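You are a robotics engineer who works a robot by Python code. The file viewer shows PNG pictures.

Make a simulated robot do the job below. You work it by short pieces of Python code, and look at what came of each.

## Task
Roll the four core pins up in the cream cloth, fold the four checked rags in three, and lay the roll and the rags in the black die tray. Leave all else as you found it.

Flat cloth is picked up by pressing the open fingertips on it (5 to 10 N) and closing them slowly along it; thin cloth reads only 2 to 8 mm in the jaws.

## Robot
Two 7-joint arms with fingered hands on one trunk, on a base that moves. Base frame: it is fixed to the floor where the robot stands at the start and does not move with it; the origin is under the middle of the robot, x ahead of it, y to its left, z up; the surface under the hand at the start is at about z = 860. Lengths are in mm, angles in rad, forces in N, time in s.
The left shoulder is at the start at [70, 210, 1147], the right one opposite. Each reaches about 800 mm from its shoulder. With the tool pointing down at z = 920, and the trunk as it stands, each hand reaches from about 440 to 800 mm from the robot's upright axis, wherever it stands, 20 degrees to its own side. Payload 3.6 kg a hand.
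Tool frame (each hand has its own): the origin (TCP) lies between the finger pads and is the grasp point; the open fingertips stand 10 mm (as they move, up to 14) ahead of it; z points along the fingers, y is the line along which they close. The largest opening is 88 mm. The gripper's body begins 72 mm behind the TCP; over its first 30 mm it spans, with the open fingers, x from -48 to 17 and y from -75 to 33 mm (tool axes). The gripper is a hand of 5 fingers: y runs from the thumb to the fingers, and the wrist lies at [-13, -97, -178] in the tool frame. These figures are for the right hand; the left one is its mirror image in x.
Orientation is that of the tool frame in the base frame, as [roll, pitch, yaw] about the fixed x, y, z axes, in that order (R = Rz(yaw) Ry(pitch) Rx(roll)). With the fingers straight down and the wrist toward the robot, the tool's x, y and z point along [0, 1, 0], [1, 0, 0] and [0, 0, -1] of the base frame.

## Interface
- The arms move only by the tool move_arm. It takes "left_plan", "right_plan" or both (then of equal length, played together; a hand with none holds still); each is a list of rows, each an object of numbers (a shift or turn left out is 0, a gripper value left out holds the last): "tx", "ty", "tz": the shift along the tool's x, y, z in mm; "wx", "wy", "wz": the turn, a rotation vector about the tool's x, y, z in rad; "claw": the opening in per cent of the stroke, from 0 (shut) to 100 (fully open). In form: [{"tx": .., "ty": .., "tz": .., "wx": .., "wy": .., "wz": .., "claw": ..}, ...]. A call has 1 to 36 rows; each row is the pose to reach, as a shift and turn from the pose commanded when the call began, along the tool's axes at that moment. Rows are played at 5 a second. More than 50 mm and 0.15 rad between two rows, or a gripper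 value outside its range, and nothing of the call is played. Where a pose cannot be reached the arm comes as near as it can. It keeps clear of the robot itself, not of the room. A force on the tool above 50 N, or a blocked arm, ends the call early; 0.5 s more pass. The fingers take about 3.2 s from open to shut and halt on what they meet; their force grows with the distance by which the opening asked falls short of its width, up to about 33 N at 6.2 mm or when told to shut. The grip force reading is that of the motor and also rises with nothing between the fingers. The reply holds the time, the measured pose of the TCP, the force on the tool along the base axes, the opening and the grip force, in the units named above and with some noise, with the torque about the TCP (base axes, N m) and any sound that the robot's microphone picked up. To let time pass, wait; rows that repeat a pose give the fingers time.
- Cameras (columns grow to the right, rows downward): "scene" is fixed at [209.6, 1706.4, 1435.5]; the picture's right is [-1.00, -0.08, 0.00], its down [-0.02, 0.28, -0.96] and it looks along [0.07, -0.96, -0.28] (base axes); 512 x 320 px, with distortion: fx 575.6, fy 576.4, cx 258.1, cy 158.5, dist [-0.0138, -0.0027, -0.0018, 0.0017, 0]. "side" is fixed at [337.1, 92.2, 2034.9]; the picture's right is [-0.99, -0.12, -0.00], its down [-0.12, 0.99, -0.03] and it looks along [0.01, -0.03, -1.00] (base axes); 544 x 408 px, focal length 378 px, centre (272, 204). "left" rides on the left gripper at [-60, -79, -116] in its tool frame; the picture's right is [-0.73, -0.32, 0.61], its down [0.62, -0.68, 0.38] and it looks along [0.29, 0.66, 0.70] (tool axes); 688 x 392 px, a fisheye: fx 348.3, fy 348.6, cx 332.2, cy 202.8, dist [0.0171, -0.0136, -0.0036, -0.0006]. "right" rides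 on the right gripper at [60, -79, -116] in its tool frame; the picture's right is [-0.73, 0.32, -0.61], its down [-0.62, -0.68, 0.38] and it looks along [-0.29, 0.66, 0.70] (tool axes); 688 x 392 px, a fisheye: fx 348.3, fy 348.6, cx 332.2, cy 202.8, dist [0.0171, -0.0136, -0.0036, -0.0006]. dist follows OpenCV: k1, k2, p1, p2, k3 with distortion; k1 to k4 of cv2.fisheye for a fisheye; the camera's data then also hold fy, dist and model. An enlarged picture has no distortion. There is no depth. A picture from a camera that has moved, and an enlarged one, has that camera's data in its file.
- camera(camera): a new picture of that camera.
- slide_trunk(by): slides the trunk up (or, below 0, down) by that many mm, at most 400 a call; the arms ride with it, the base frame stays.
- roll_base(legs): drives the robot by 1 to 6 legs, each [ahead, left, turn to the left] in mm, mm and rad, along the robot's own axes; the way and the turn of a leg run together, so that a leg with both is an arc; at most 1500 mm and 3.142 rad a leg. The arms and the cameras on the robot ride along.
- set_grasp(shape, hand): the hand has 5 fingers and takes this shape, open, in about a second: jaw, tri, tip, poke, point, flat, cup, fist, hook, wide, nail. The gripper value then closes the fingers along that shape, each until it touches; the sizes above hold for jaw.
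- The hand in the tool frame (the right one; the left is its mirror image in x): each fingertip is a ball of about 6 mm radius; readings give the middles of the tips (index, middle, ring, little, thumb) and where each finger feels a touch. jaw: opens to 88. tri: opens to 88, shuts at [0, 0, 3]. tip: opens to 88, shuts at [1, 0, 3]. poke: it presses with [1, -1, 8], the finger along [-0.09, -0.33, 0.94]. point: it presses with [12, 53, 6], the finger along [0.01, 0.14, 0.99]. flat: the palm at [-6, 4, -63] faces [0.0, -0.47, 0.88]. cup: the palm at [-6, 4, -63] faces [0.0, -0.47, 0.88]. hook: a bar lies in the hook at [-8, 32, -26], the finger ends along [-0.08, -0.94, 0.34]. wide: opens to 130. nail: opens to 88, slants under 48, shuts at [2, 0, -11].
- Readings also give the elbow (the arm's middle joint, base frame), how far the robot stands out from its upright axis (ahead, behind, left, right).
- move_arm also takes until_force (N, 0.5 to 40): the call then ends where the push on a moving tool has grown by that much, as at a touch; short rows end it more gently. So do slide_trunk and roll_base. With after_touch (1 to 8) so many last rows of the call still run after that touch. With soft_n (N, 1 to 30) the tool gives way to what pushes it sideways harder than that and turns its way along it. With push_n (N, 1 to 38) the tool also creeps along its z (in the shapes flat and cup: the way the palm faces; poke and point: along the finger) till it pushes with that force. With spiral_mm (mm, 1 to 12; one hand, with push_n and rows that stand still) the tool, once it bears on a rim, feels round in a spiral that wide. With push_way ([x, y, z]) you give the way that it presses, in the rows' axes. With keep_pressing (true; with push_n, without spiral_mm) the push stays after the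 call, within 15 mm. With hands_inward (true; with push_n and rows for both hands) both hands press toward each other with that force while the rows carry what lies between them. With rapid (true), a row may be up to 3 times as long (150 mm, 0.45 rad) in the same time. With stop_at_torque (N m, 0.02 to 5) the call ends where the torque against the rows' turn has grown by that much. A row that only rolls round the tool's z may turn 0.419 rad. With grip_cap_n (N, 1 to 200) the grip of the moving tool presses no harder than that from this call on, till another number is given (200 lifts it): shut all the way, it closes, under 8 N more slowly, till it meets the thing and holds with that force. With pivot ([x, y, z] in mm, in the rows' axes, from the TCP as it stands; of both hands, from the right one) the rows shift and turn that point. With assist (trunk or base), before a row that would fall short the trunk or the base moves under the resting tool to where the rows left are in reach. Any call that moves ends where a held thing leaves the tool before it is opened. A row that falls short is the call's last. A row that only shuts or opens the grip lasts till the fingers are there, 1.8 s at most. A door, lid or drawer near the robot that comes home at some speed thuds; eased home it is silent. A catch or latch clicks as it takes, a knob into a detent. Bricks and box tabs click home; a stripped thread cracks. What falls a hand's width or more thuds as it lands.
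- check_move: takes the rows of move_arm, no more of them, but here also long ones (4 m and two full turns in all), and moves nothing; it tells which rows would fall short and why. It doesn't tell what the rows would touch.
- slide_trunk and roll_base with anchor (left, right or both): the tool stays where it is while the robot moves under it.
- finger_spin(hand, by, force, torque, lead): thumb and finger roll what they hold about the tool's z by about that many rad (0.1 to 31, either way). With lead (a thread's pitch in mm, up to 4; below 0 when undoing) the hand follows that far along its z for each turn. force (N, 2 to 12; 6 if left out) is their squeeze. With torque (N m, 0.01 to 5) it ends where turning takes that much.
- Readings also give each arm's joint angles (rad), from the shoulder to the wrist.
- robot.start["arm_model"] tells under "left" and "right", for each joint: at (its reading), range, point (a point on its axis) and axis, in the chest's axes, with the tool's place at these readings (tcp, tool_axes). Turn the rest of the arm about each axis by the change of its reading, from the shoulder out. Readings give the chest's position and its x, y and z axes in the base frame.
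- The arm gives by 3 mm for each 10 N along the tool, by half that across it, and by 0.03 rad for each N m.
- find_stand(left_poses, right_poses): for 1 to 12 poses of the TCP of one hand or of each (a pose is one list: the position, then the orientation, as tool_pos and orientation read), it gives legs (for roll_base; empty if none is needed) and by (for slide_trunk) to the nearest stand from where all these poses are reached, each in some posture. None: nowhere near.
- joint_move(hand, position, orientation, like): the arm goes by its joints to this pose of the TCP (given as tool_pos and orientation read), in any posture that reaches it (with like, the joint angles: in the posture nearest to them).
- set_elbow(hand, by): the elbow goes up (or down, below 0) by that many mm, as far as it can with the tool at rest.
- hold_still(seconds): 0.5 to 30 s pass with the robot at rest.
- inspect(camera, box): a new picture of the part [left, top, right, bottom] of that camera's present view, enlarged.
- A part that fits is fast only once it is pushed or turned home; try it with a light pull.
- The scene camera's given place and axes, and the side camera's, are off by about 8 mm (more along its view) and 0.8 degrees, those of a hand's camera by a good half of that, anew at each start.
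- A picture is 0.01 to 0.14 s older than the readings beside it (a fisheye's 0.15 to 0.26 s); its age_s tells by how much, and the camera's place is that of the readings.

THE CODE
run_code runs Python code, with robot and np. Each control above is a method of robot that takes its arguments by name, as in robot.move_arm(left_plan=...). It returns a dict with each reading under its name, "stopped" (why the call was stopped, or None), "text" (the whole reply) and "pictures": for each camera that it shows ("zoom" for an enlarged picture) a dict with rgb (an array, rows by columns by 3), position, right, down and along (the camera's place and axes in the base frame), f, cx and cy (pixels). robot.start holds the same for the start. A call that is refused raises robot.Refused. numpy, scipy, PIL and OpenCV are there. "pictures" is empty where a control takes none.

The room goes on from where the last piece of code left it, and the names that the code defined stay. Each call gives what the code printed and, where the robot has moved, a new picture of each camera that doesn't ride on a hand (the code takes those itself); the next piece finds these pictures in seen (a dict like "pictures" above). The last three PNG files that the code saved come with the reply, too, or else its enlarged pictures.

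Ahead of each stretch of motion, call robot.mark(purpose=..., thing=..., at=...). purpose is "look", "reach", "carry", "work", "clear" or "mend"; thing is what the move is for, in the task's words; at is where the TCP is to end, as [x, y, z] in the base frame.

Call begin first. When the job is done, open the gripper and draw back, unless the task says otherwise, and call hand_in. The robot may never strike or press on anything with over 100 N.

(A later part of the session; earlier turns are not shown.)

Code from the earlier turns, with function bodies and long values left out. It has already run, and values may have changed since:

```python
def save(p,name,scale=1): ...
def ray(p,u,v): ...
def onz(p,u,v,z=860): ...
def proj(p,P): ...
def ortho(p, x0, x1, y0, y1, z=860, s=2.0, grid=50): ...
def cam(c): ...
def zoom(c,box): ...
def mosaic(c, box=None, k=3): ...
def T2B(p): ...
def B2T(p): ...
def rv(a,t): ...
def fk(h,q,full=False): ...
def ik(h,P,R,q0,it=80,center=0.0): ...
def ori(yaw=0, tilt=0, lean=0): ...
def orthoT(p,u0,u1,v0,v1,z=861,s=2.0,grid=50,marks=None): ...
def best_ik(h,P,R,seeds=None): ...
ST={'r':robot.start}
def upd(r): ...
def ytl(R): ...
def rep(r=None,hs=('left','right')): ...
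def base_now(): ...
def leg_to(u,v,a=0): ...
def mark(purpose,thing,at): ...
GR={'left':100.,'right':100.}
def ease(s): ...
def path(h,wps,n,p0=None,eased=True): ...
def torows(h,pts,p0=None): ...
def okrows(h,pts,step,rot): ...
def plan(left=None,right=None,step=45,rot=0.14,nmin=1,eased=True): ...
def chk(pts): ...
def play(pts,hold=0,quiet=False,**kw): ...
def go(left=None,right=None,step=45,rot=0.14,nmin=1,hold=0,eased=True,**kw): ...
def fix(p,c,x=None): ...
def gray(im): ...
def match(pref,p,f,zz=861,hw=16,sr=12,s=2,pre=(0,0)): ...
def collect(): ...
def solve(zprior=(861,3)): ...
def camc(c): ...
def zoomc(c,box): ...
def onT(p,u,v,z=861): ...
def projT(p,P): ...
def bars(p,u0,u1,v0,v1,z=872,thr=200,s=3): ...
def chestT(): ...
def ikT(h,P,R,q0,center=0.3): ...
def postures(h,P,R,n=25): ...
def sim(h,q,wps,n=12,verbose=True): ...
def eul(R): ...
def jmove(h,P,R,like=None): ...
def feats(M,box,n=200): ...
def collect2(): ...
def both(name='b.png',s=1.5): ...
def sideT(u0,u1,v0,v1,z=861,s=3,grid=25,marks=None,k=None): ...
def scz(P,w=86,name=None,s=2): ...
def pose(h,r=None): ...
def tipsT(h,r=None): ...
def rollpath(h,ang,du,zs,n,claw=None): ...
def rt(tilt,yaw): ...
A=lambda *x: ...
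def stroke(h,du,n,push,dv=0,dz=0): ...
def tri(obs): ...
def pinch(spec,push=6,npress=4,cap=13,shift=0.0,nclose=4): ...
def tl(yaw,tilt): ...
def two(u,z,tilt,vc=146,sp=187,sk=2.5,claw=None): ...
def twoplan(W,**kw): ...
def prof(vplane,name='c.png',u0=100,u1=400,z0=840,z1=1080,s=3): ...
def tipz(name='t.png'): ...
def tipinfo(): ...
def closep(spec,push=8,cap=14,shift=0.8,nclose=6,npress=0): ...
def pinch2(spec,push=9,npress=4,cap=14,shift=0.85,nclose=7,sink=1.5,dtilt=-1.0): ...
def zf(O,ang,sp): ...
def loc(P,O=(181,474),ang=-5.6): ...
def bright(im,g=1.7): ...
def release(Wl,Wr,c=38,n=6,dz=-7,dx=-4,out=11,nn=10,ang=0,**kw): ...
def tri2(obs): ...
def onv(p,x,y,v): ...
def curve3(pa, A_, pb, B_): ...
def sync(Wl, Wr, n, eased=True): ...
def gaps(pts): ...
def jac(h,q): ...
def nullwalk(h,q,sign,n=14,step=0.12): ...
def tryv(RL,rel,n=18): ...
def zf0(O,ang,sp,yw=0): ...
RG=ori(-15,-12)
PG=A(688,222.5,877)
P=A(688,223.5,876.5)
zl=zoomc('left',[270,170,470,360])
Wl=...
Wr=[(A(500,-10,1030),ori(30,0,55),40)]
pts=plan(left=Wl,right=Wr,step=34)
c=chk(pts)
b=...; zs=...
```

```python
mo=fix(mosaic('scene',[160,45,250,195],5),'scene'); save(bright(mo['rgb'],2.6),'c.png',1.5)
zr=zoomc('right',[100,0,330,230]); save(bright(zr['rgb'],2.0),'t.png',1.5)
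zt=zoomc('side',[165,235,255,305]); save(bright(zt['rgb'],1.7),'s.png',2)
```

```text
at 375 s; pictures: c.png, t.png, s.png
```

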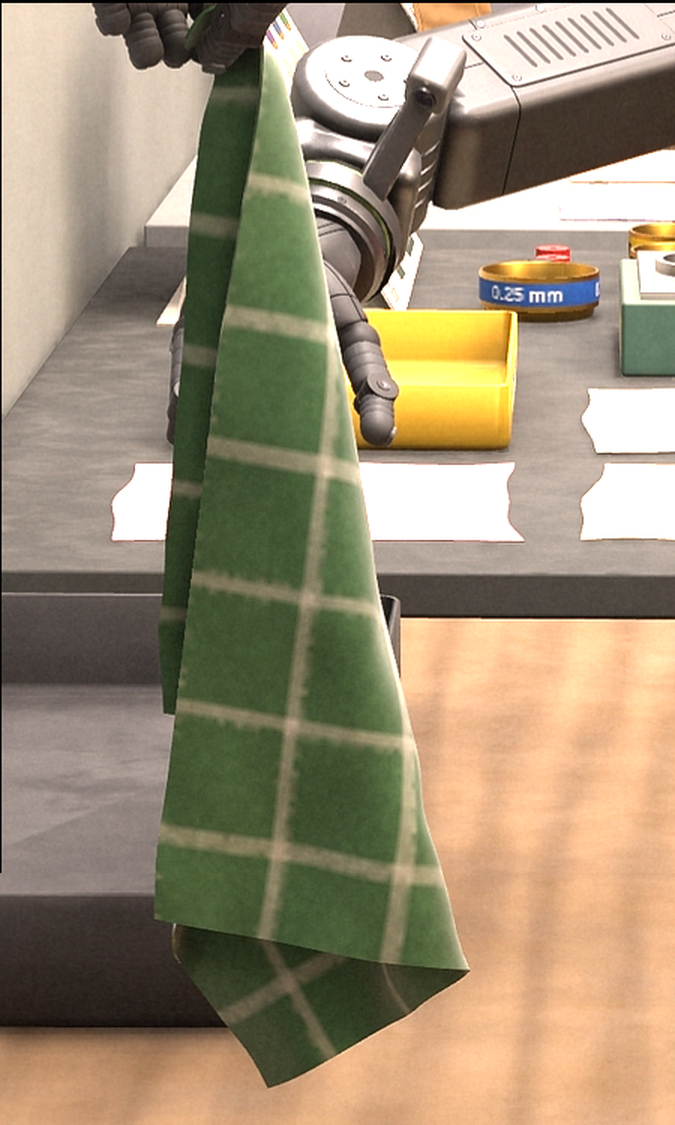

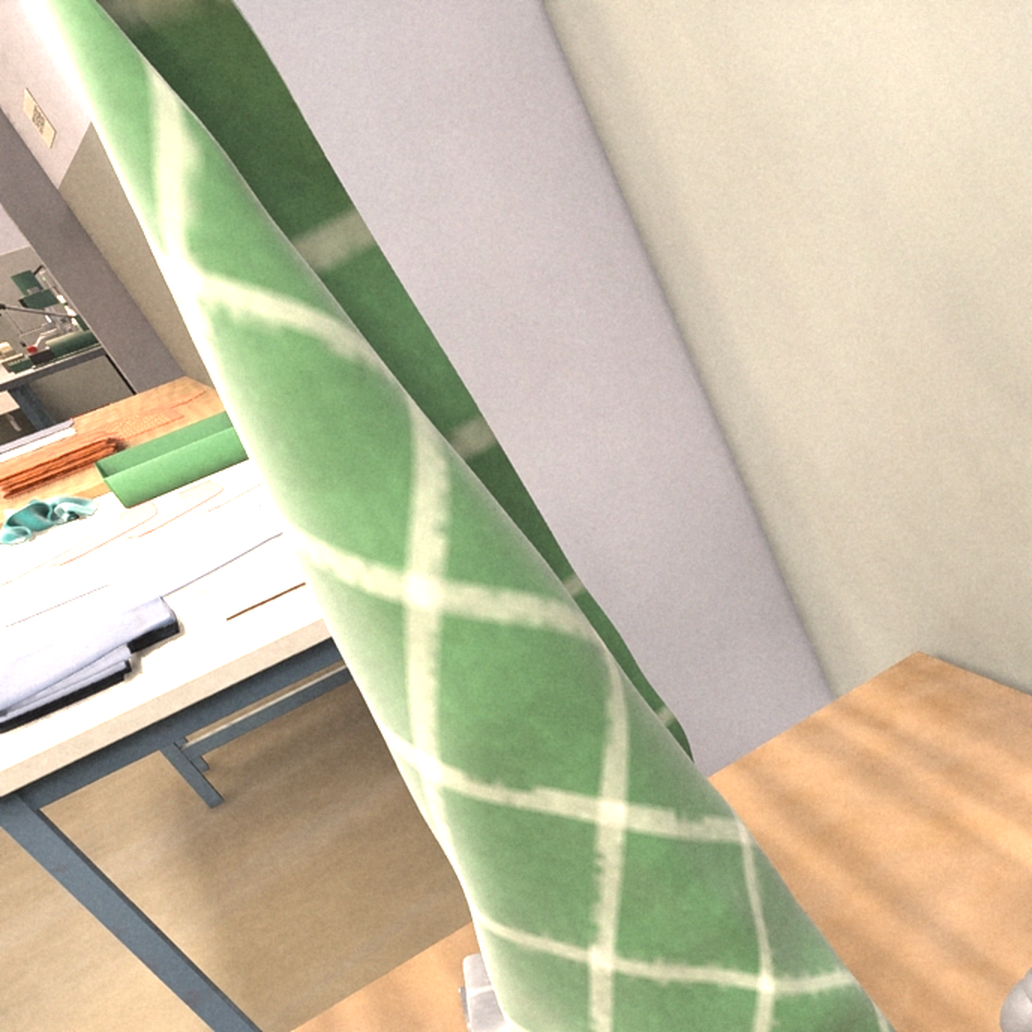

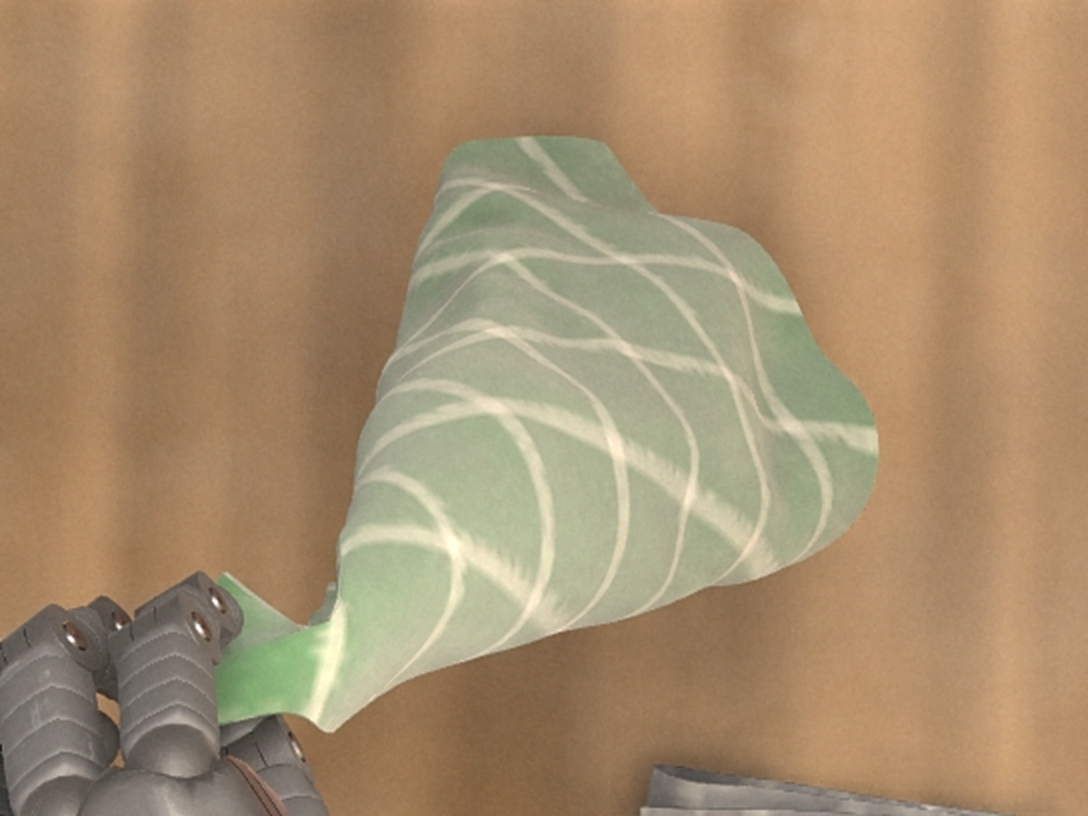

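```python
T2=tri2([(mo,(164/1.5,713/1.5)),(zt,(224/2,572/2))])
print(projT(zr,[T2])*1.5, projT(b,[T2])*1.5)
print('S edge'); curve3(zr,np.array([(690,750),(670,710),(578,578),(485,425),(357,212)])/1.5,mo,np.array([(164,713),(160,615),(172,488),(182,355),(188,225),(213,92)])/1.5)
for px in [(262,600),(303,627),(322,618),(335,585)]: print(np.round(onT(zt,px[0]/2,px[1]/2,T2[2]-8),1))
print(tri2([(mo,(155/1.5,918/1.5)),(zt,(500/2,650/2))]))
```

```text
[ 552.8  221.3 1069.8] [[-28.6, -6.4], [35.3, -2.6]]
[[748.1 770.2]] [[367.8 238. ]]
S edge
[ 538.8  219.8 1086.6] 0.2
[ 538.9  218.5 1101.5] 0.1
[ 533.8  220.1 1146.2] 0.1
[ 530.1  213.5 1189.4] 0.1
[ 526.9  208.3 1236. ] 0.1
[ 561.6  230.  1061.8]
[ 552.5  235.9 1061.8]
[ 548.3  233.9 1061.8]
[ 545.6  226.6 1061.8]
[ 529.6  253.4 1000.9] [[19.8, 3.1], [-22.0, 1.7]]
[ 529.6  253.4 1000.9]
at 375 s; pictures: none, as the robot has not moved
```

```python
RR=ori(45,0,62)
pts=plan(left=[(A(460,160,1292),ori(-105,-30))],right=[(A(548,70,1110),RR,40)],step=20,rot=0.09); print(len(pts['left'])); c=chk(pts)
if 'every row' in c['text']:
    mark('reach','green checked rag: second corner',A(548,70,1110))
    r=play(pts,hold=3)
    a,b=both()
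    zs=zoomc('scene',[90,40,380,221]); save(bright(zs['rgb'],2.4),'c.png',2)
```

```text
13
check: every row is in reach
left fingertips at the last pose, as now bent (base frame): [[431.0, 206.0, 1293.0], [445.0, 205.0, 1294.0], [459.0, 207.0, 1294.0], [473.0, 208.0, 1303.0], [436.0, 214.0, 1293.0]]
right fingertips at the last pose, as now bent (base frame): [[546.0, 155.0, 1113.0], [551.0, 151.0, 1101.0], [558.0, 146.0, 1088.0], [571.0, 138.0, 1084.0], [519.0, 116.0, 1109.0]]
t 377.8 stopped: None
  left [ 459.4  160.7 1292.8] ytl [-104.5  -30.1   -0.2] F [ 0.3 -1.6 -1.5] w 6.0 gf 14.5 q [1.6, 0.75, -1.26, 1.65, 2.54, -1.15, -0.96]
  right [ 547.5   71.1 1110.5] ytl [45. -0. 62.] F [0.4 0.6 0. ] w 34.9 gf 0.1 q [1.26, 0.61, -1.37, 1.18, 2.51, -1.11, -0.21]
  | left_mean force: [0.35, -1.49, -1.5] | right_mean force: [0.29, 0.54, 0.27] | left joints allow a turn about the tool's z of: [0.349, -3.316] | right joints allow a turn about the tool's z of: [1.571, -0.524] | stops so far: 1
at 380 s; pictures: scene, side, b.png, c.png
```

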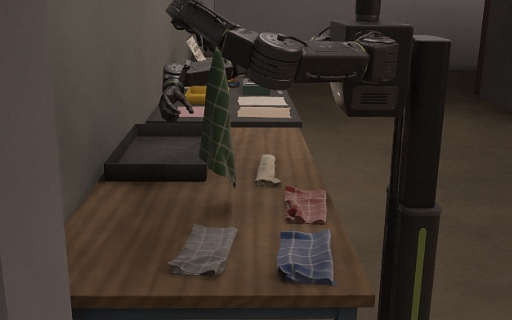

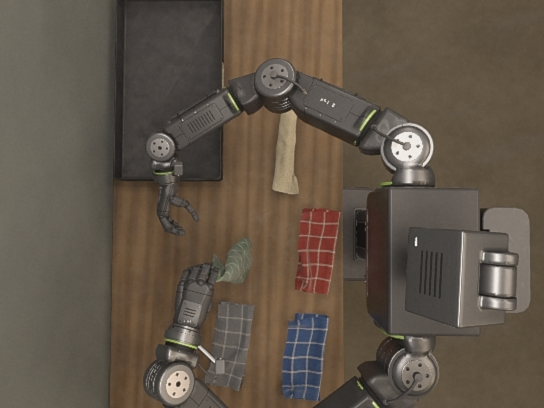

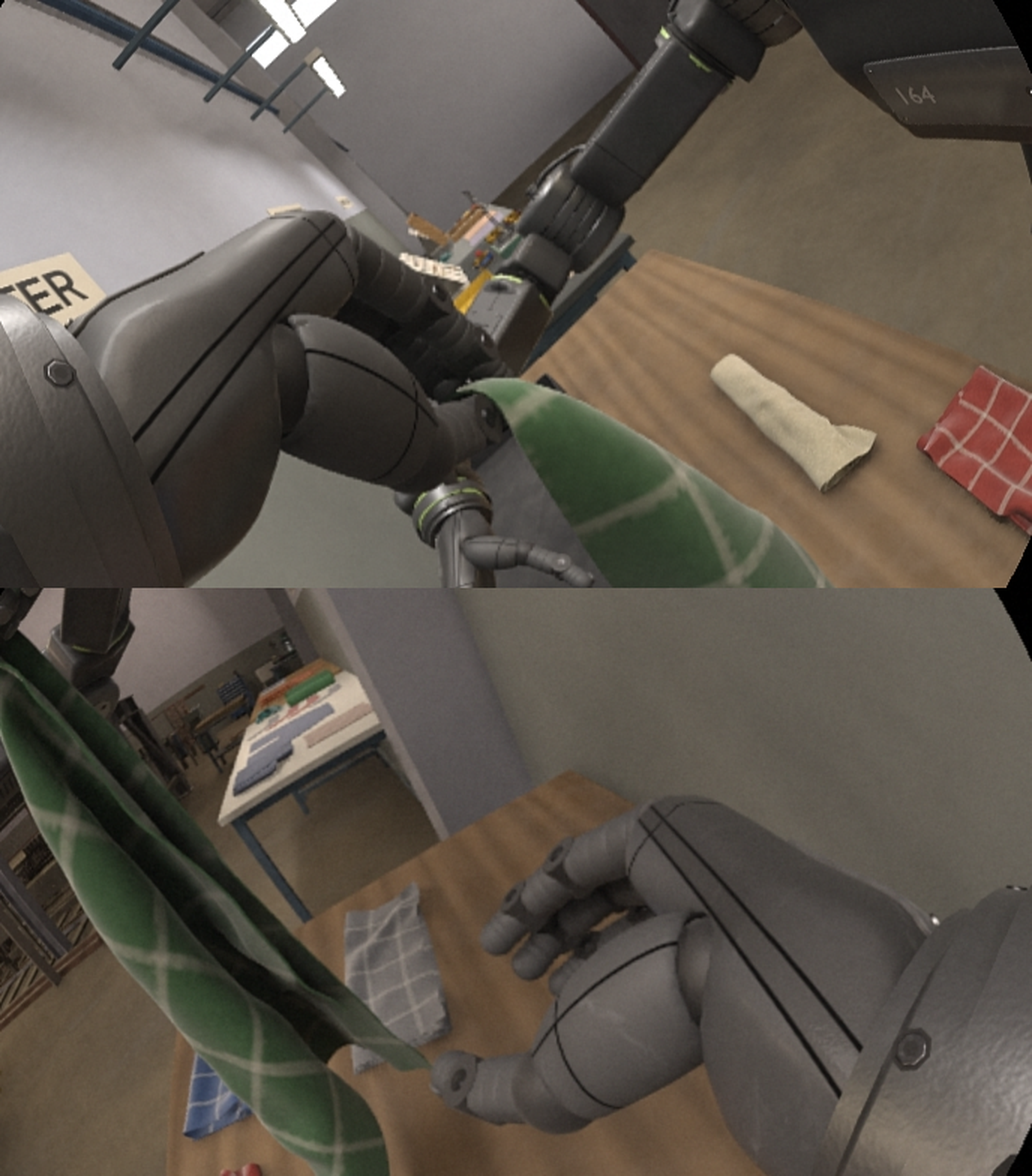

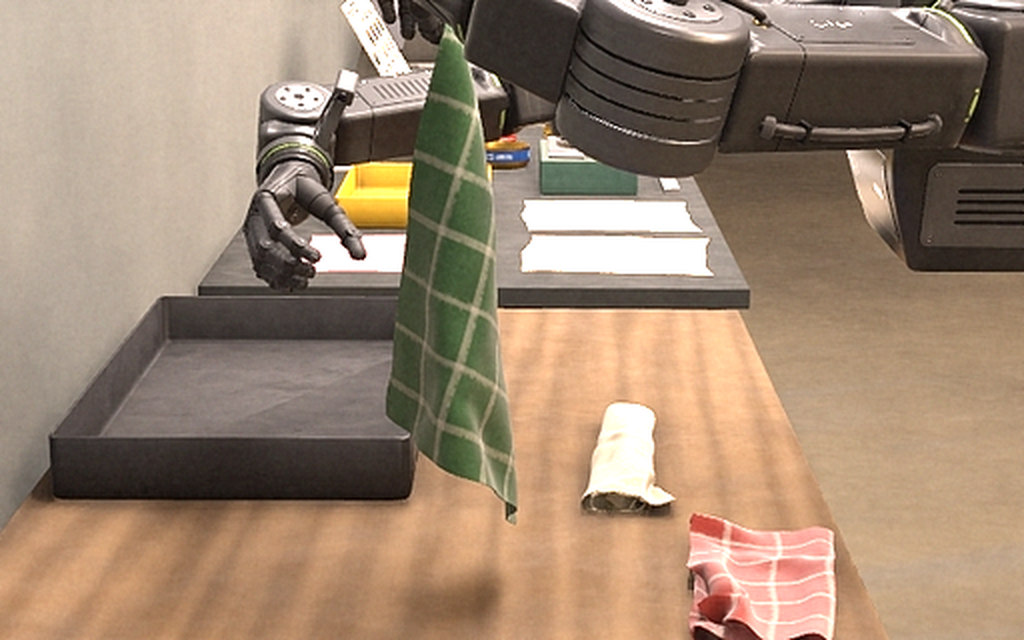

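```python
zr=zoomc('right',[130,190,300,360]); save(bright(zr['rgb'],2.6),'t.png',1.5)
zs=zoomc('scene',[175,105,271,165]); save(bright(zs['rgb'],2.6),'c.png',2)
zt=zoomc('side',[180,225,270,293]); save(bright(zt['rgb'],1.7),'s.png',2)
print(projT(zr,[[483,162,1067]])*1.5)
```

```text
[[660.4 453.7]]
at 380 s; pictures: t.png, c.png, s.png
```

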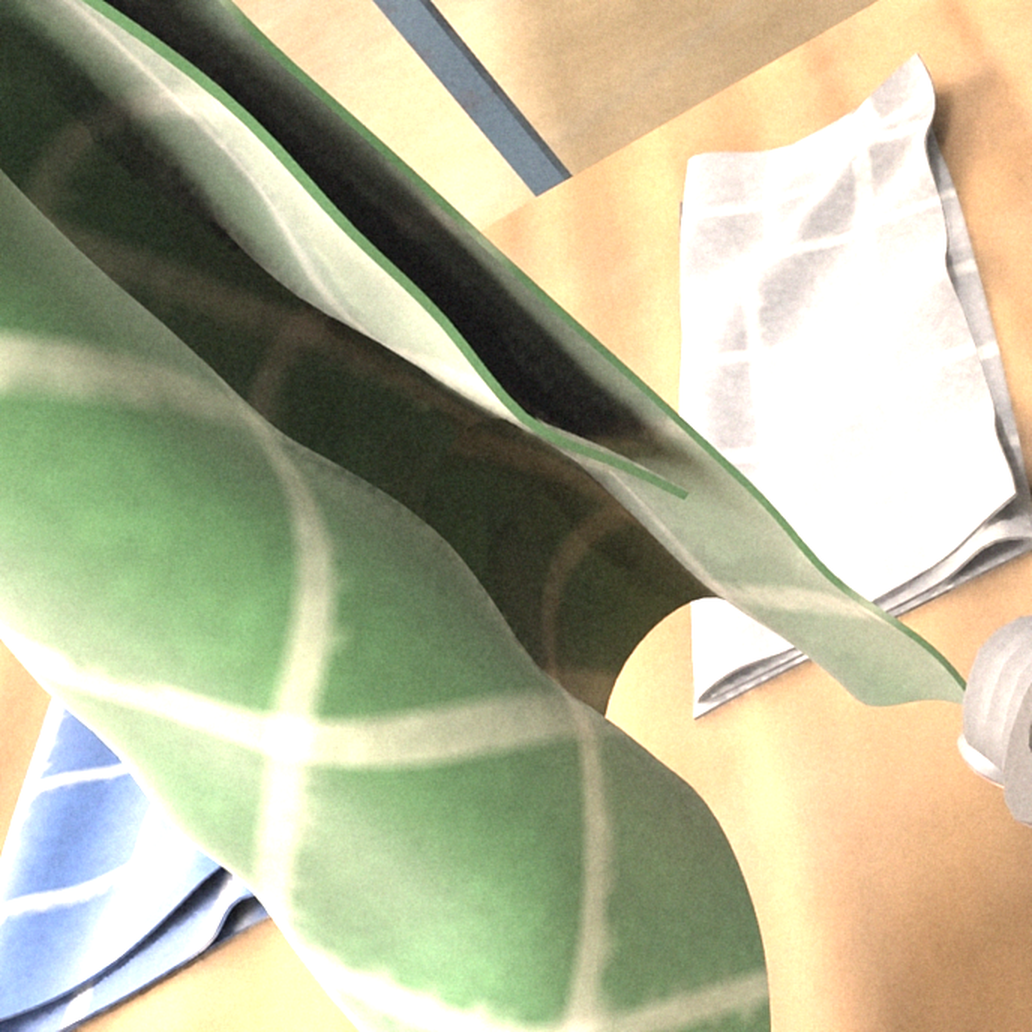

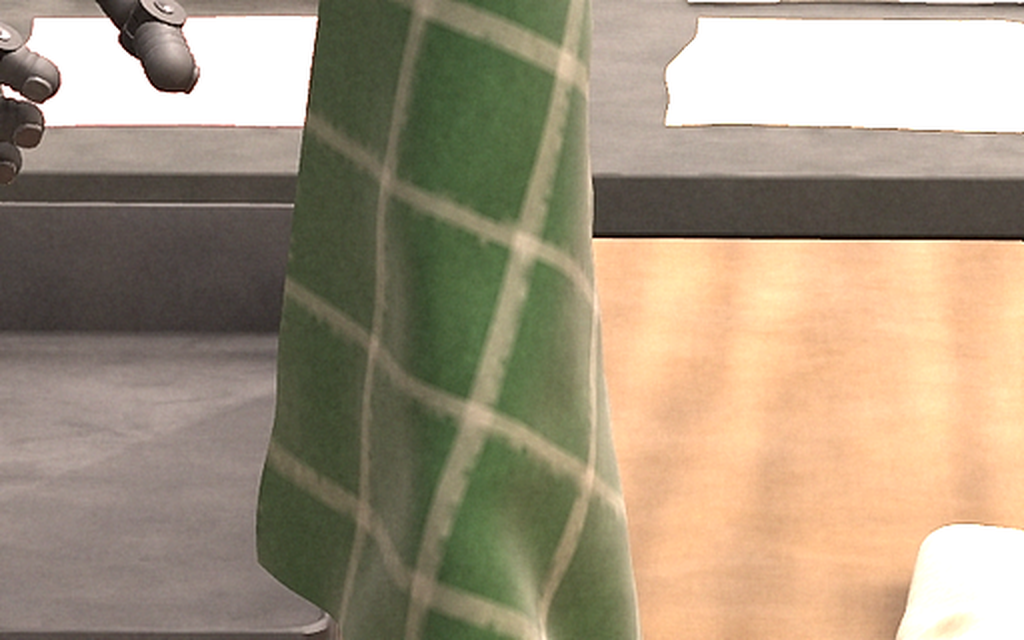

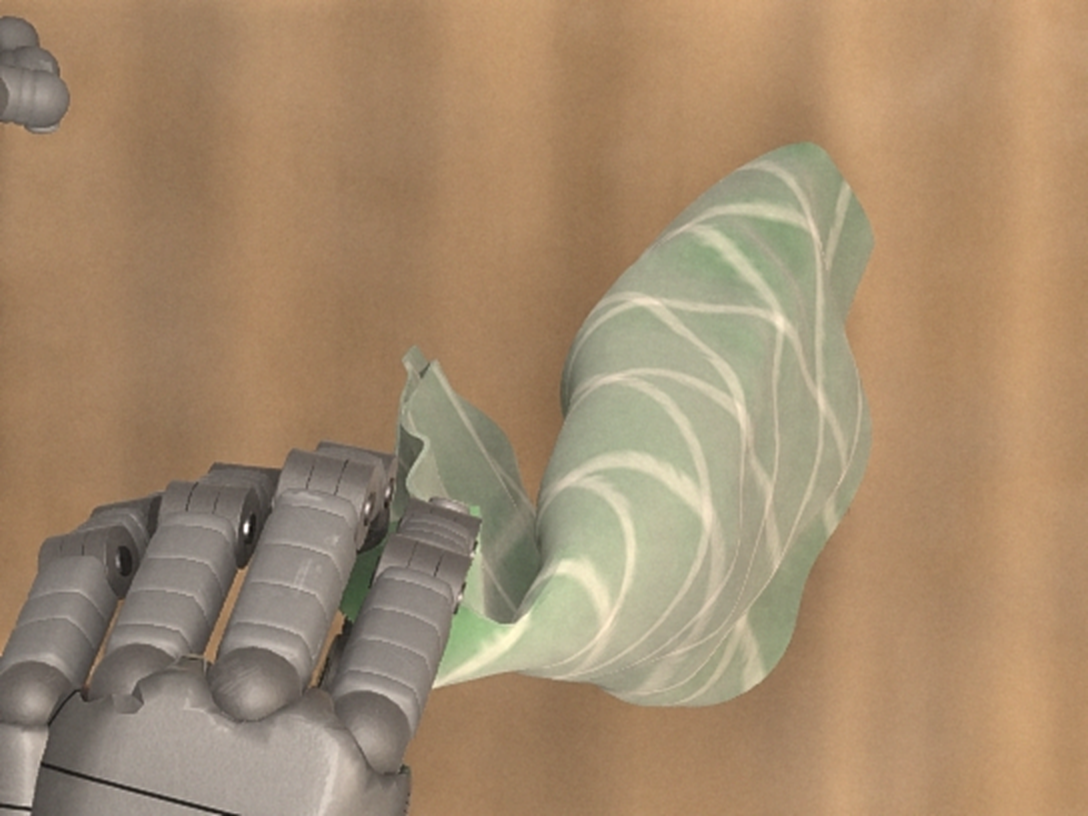

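```python
zt2=zoomc('side',[200,245,245,279]); save(bright(zt2['rgb'],2.0),'s.png',2)
for px in [(415,347),(434,358)]: tri2([(zr,(686/1.5,496/1.5)),(zt,(px[0]/2,px[1]/2))])
print('L edge'); Lc=curve3(zr,np.array([(960,680),(880,605),(760,495),(650,392),(480,232),(300,70)])/1.5,zs,np.array([(258,560),(258,510),(270,440),(286,280),(306,120),(320,0)])/2)
print(np.round(projT(zt,Lc)*2))
print('S edge'); curve3(zr,np.array([(610,455),(530,420),(450,325),(330,200),(200,75)])/1.5,zt,np.array([(434,358),(420,378),(405,400),(408,425),(422,442),(410,470),(408,492)])/2)
```

```text
[ 487.4  145.3 1071.5] [[1.6, -2.1], [1.2, -0.5]]
[ 485.1  148.5 1068.2] [[-2.5, 3.4], [-1.7, 0.8]]
L edge
[ 499.3  146.2 1009. ] 0.0
[ 496.2  150.3 1028.7] 0.1
[ 492.6  152.3 1058.6] 0.0
[ 489.7  154.7 1082.6] 0.0
[ 485.2  159.8 1114.4] 0.1
[ 481.4  161.5 1144.1] 0.0
[[406. 323.]
 [406. 350.]
 [402. 373.]
 [399. 396.]
 [396. 438.]
 [393. 464.]]
S edge
[ 482.5  147.1 1082.5] 0.0
[ 479.6  145.1 1095.7] 2.1
[ 479.4  145.8 1112.9] 0.1
[ 478.7  147.2 1134.4] 0.0
[ 477.5  147.7 1154.3] 0.0
at 380 s; pictures: s.png
```

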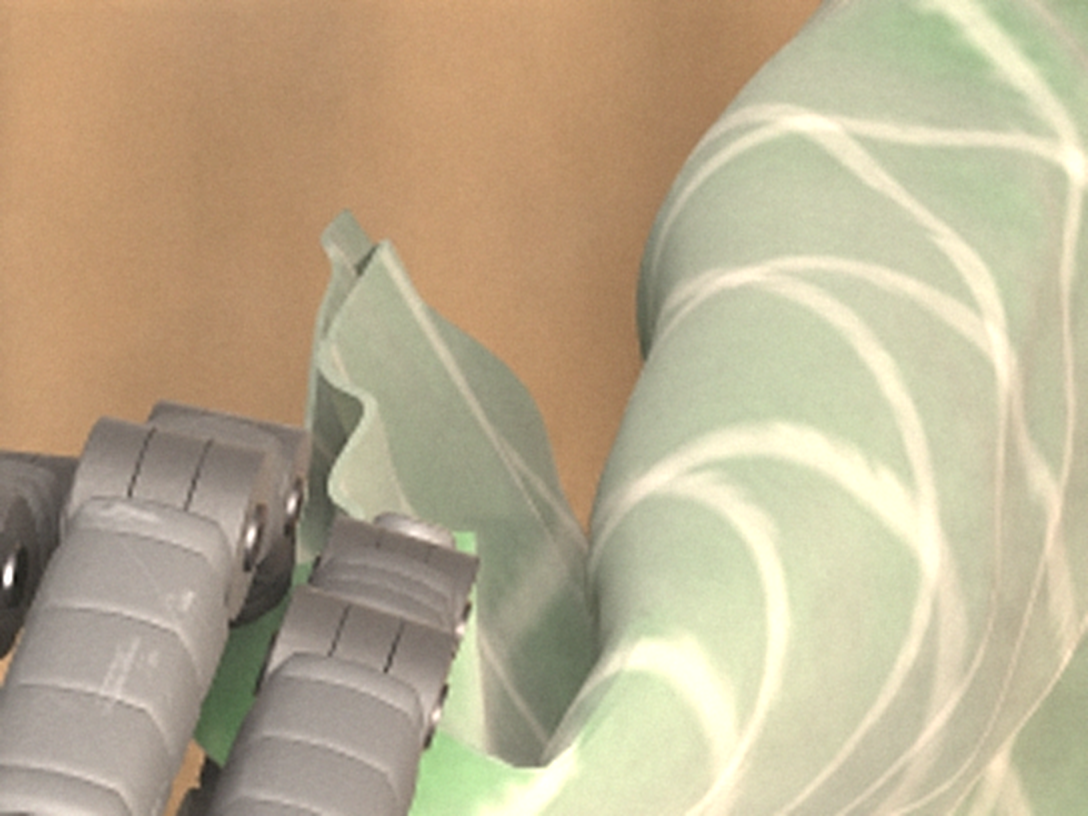

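```python
RR=ori(33,0,70); M=A(475.3,157.3,1079.5); y_,z_=RR[:,1],RR[:,2]; PT=M-3*z_
P1=PT-13*y_+A(0,0,-30)
W=[(P1-45*z_+4*y_,RR,20),(P1,RR,20)]
pts=plan(right=W,step=16)
pts['right']+=[(P1+6*y_,RR,20),(P1+12*y_+A(0,0,2),RR,20),(P1+14*y_+A(0,0,10),RR,20),(P1+14*y_+A(0,0,20),RR,20),(PT+1*y_,RR,20)]
c=chk(pts)
if 'every row' in c['text']:
    mark('reach','green checked rag: second corner',PT)
    r=play(pts,hold=1); print(tipsT('right'))
    zr=zoomc('right',[200,170,400,360]); save(bright(zr['rgb'],2.4),'t.png',1.5)
    zt2=zoomc('side',[190,235,250,280]); save(bright(zt2['rgb'],2.0),'s.png',2)
```

```text
check: every row is in reach
right fingertips at the last pose, as now bent (base frame): [[471.0, 227.0, 1084.0], [474.0, 224.0, 1070.0], [479.0, 219.0, 1057.0], [489.0, 209.0, 1051.0], [436.0, 195.0, 1079.0]]
t 383.2 stopped: None
  right [ 477.2  155.4 1080. ] ytl [32.8  0.5 70. ] F [0.7 0.4 0.5] w 18.9 gf 0.1 q [1.09, 0.7, -1.41, 1.67, 2.41, -0.53, 0.04]
  | right joints allow a turn about the tool's z of: [2.094, -1.222] | stops so far: 1
[[ 488.   166.9 1083.4]
 [ 489.5  162.9 1070.1]
 [ 495.1  158.  1057.9]
 [ 503.4  146.3 1050.4]
 [ 462.9  149.2 1078.6]]
at 384 s; pictures: scene, side, t.png, s.png
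```

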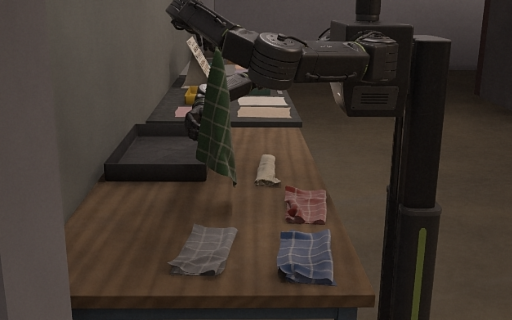

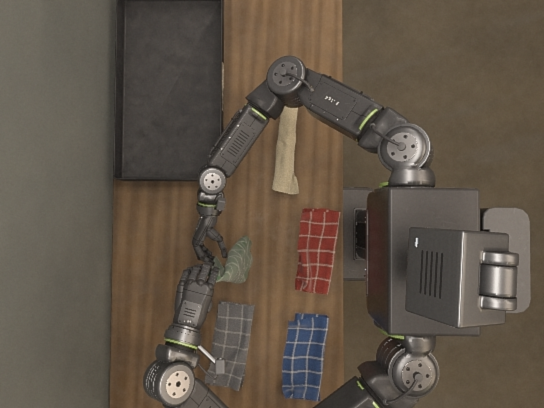

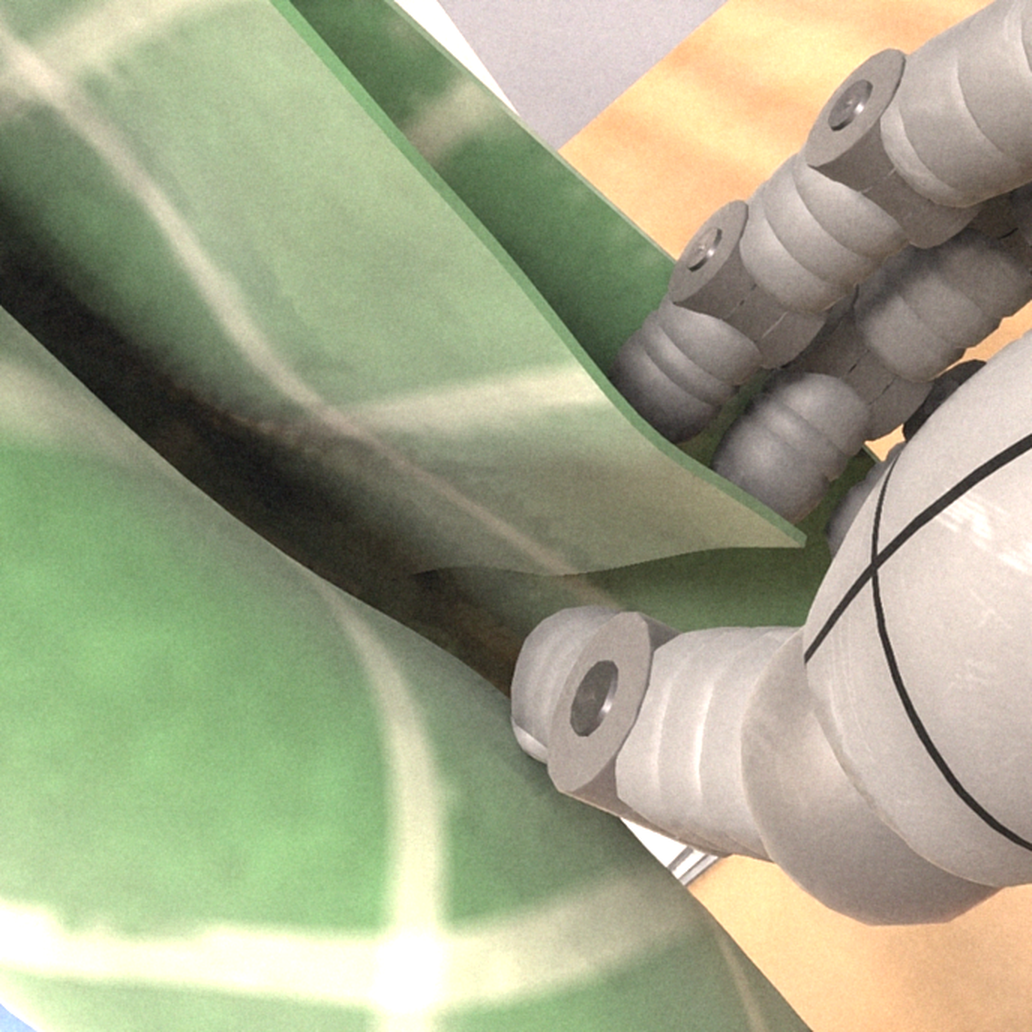

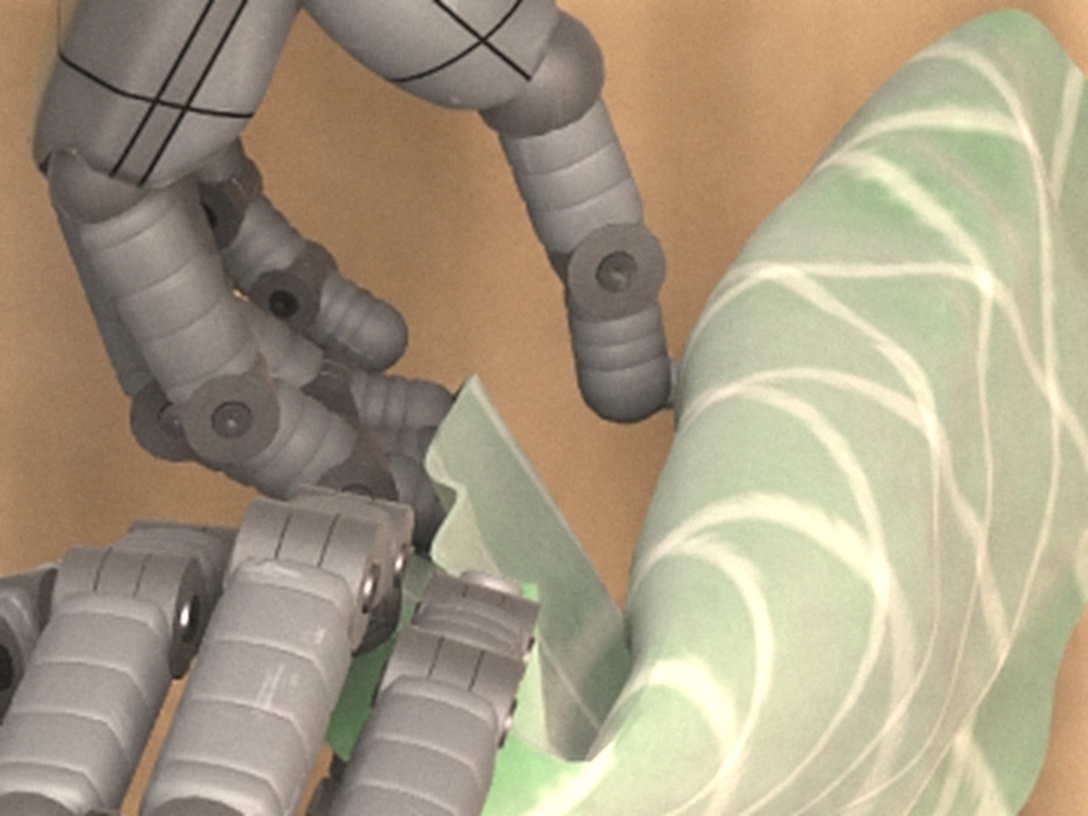

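```python
T2=tri2([(zr,(804/1.5,545/1.5)),(zt2,(473/2,377/2))])
p,R=pose('right'); t=R.T@(T2-p); print('corner in tool',t)
want=A(-14,0,-11)
d=A(t[0]-want[0],np.clip(t[1],-4,4),t[2]-want[2]); print(d)
if np.abs(d).max()<9:
    P=p+R@d
    r=play({'right':[((p+P)/2,RR,20),(P,RR,16),(P,RR,8),(P,RR,0)]},hold=3,grip_cap_n=14)
    zr=zoomc('right',[200,170,400,360]); save(bright(zr['rgb'],2.4),'t.png',1.5)
    print(np.linalg.norm(pose('left')[0]-pose('right')[0]))
```

```text
[ 483.7  150.7 1068. ] [[0.1, -0.0], [0.2, -0.0]]
corner in tool [-13.8   2.9  -2.9]
[0.2 2.9 8.1]
t 384.9 stopped: stopped in row 2 (right hand): the held thing left the tool; the commanded pose is now the measured one
  right [ 475.8  163.2 1077.5] ytl [33.4  0.1 69.7] F [0.5 0.2 0.1] w 14.5 gf 10.5 q [1.08, 0.68, -1.41, 1.66, 2.4, -0.53, 0.03]
  | right joints allow a turn about the tool's z of: [2.094, -1.222] | stops so far: 1 | stopped in row 2 (right hand): the held thing left the tool; the commanded pose is now the measured one
215.82745423138368
at 386 s; pictures: scene, side, t.png
```

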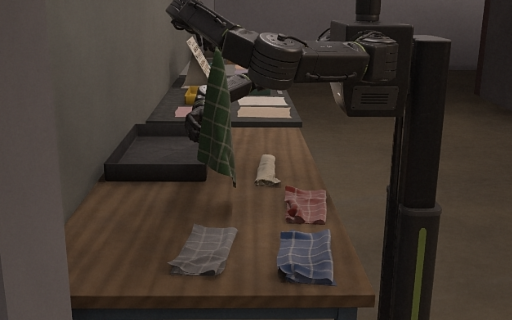

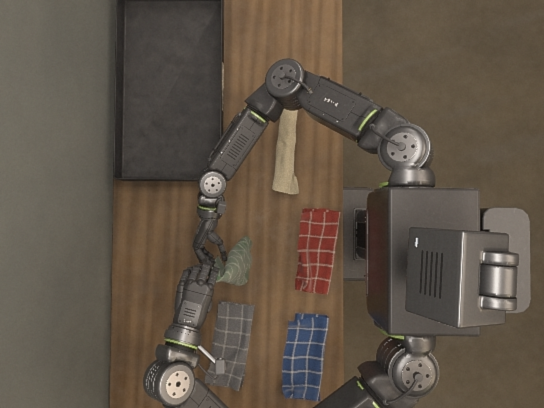

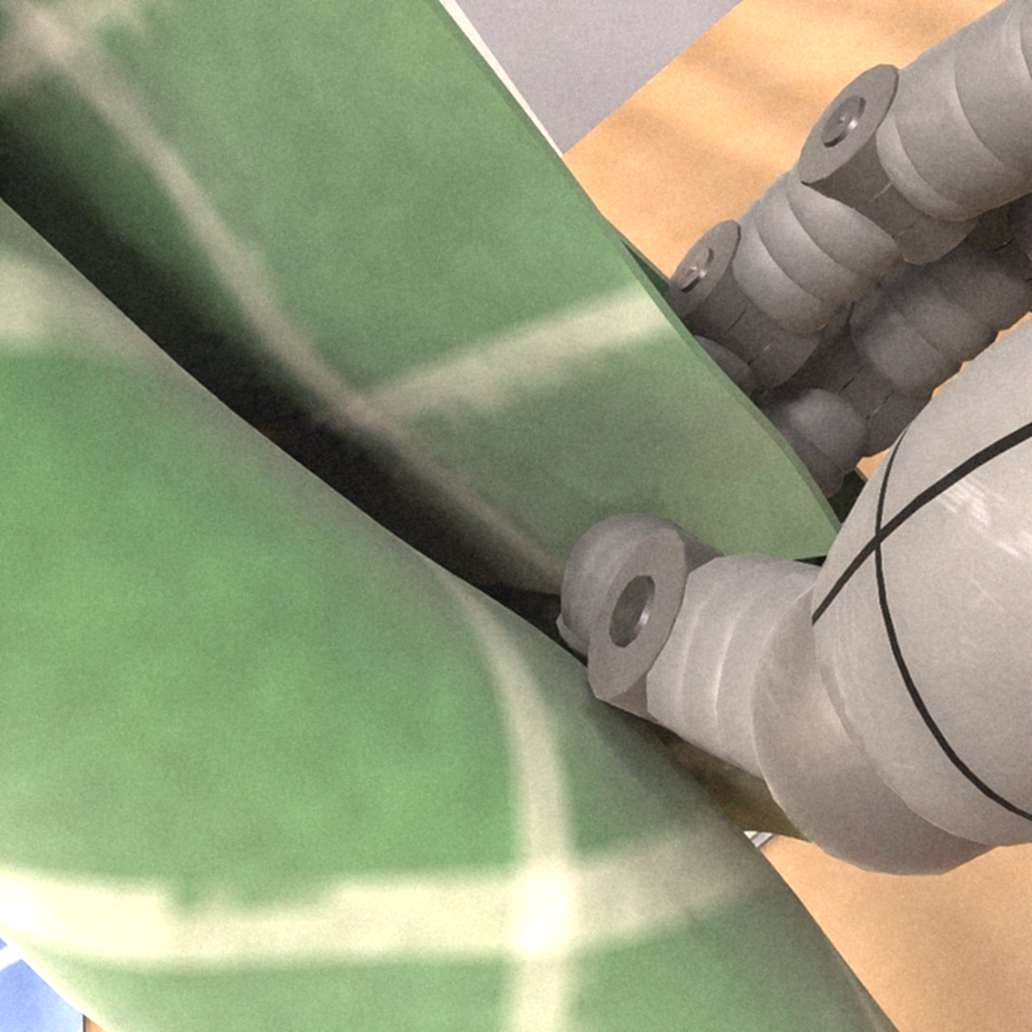

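```python
p,R=pose('right'); GR['right']=15
r=play({'right':[(p+A(0,0,2),RR,7),(p+A(0,0,2.5),RR,0)]},hold=3,grip_cap_n=14); print(tipsT('right'))
zr=zoomc('right',[200,170,400,360]); save(bright(zr['rgb'],2.4),'t.png',1.5)
zt2=zoomc('side',[190,235,250,280]); save(bright(zt2['rgb'],2.0),'s.png',2)
print(np.linalg.norm(pose('left')[0]-pose('right')[0]))
```

```text
t 387.3 stopped: stopped in row 2 (right hand): the held thing left the tool; the commanded pose is now the measured one
  right [ 475.6  163.3 1079.7] ytl [32.9 -0.1 70.1] F [0.5 0.8 0.8] w 5.2 gf 0.1 q [1.08, 0.69, -1.41, 1.67, 2.4, -0.52, 0.04]
  | right joints allow a turn about the tool's z of: [2.094, -1.222] | stops so far: 1 | stopped in row 2 (right hand): the held thing left the tool; the commanded pose is now the measured one
[[ 479.9  172.5 1082.8]
 [ 483.   167.2 1069.8]
 [ 484.8  159.2 1056.8]
 [ 492.4  148.8 1050.4]
 [ 469.   161.4 1079.1]]
213.62314949461822
at 389 s; pictures: scene, side, t.png, s.png
```

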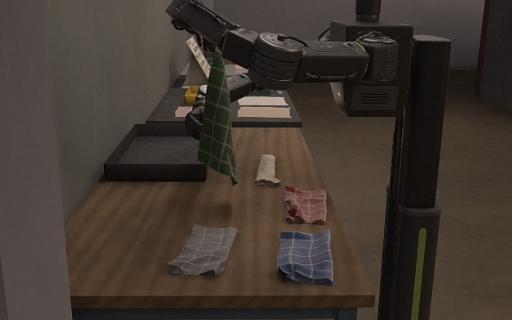

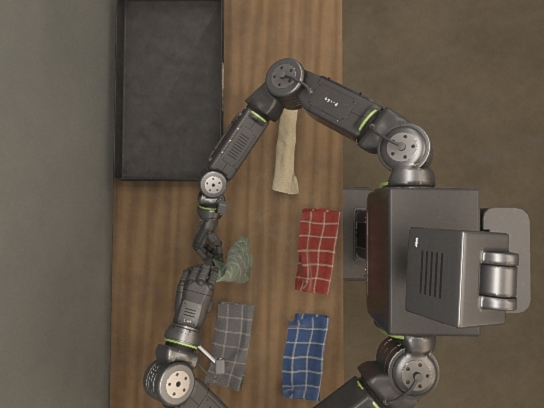

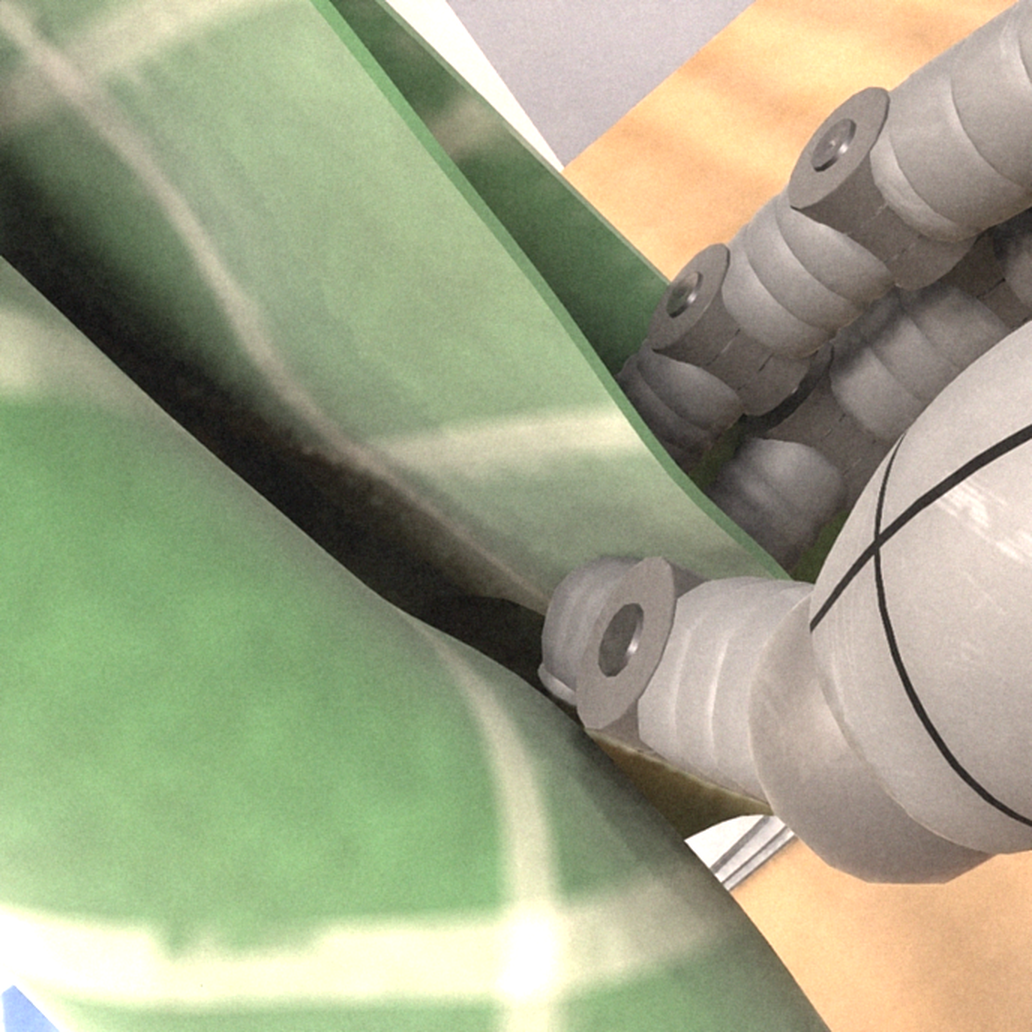

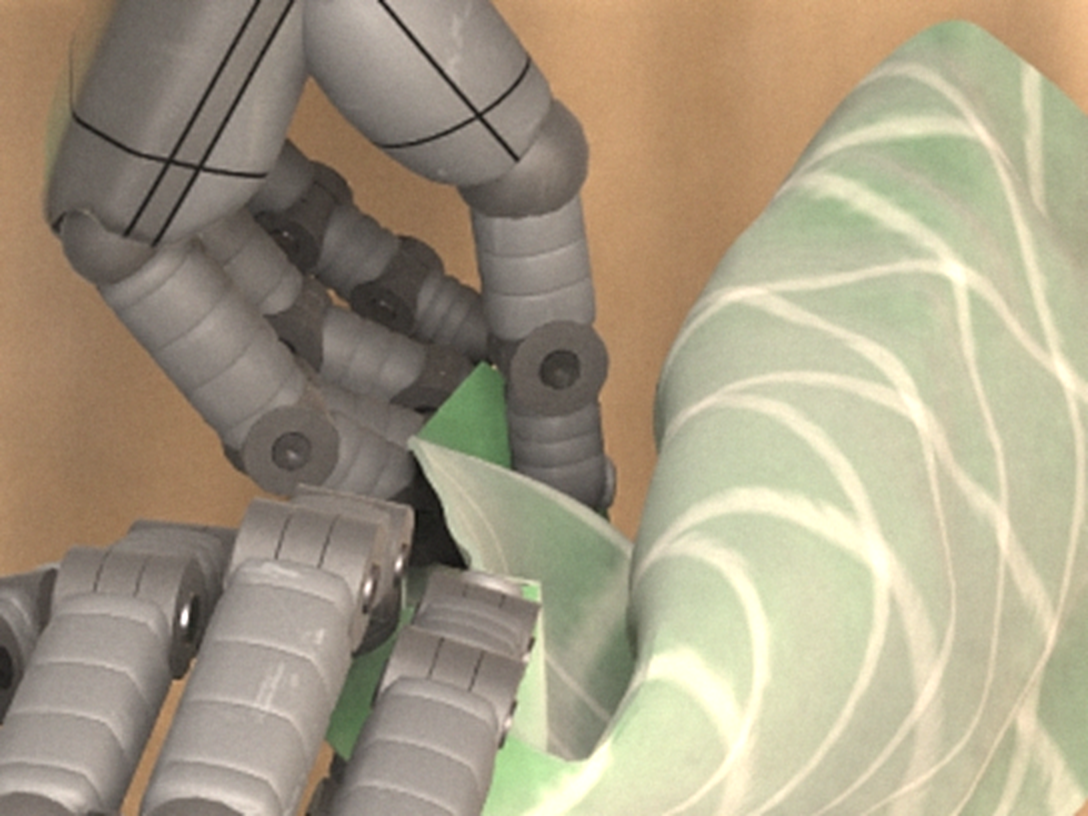

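```python
def shut(hs,cap=14,**kw):
    for i in range(3):
        r=upd(robot.move_arm(**{h+'_plan':[{'claw':0}]*3 for h in hs},grip_cap_n=cap,**kw)); rep(r,hs)
        if r['stopped'] is None: break
    for h in hs: GR[h]=0
    return r
r=shut(('right',))
zr=zoomc('right',[200,170,400,360]); save(bright(zr['rgb'],2.4),'t.png',1.5)
zt2=zoomc('side',[190,235,250,280]); save(bright(zt2['rgb'],2.0),'s.png',2)
print(np.linalg.norm(pose('left')[0]-pose('right')[0]),ST['r']['right_fingertips'])
```

```text
t 390.1 stopped: None
  right [ 475.4  163.4 1079.7] ytl [33.   0.  70.1] F [0.6 0.4 0.9] w 0.3 gf 13.6 q [1.08, 0.69, -1.41, 1.67, 2.4, -0.52, 0.04]
  | left_mean force: [0.4, -1.65, -1.85] | right_mean force: [0.6, 0.45, 0.87] | right joints allow a turn about the tool's z of: [2.094, -1.222] | stops so far: 1
213.50159249991543 [[6.6, 6.7, 3.1], [-9.4, -0.2, 1.7], [-22.9, -1.7, 0.4], [-34.6, 0.4, -10.5], [1.1, -4.4, 1.2]]
at 390 s; pictures: scene, side, t.png, s.png
```

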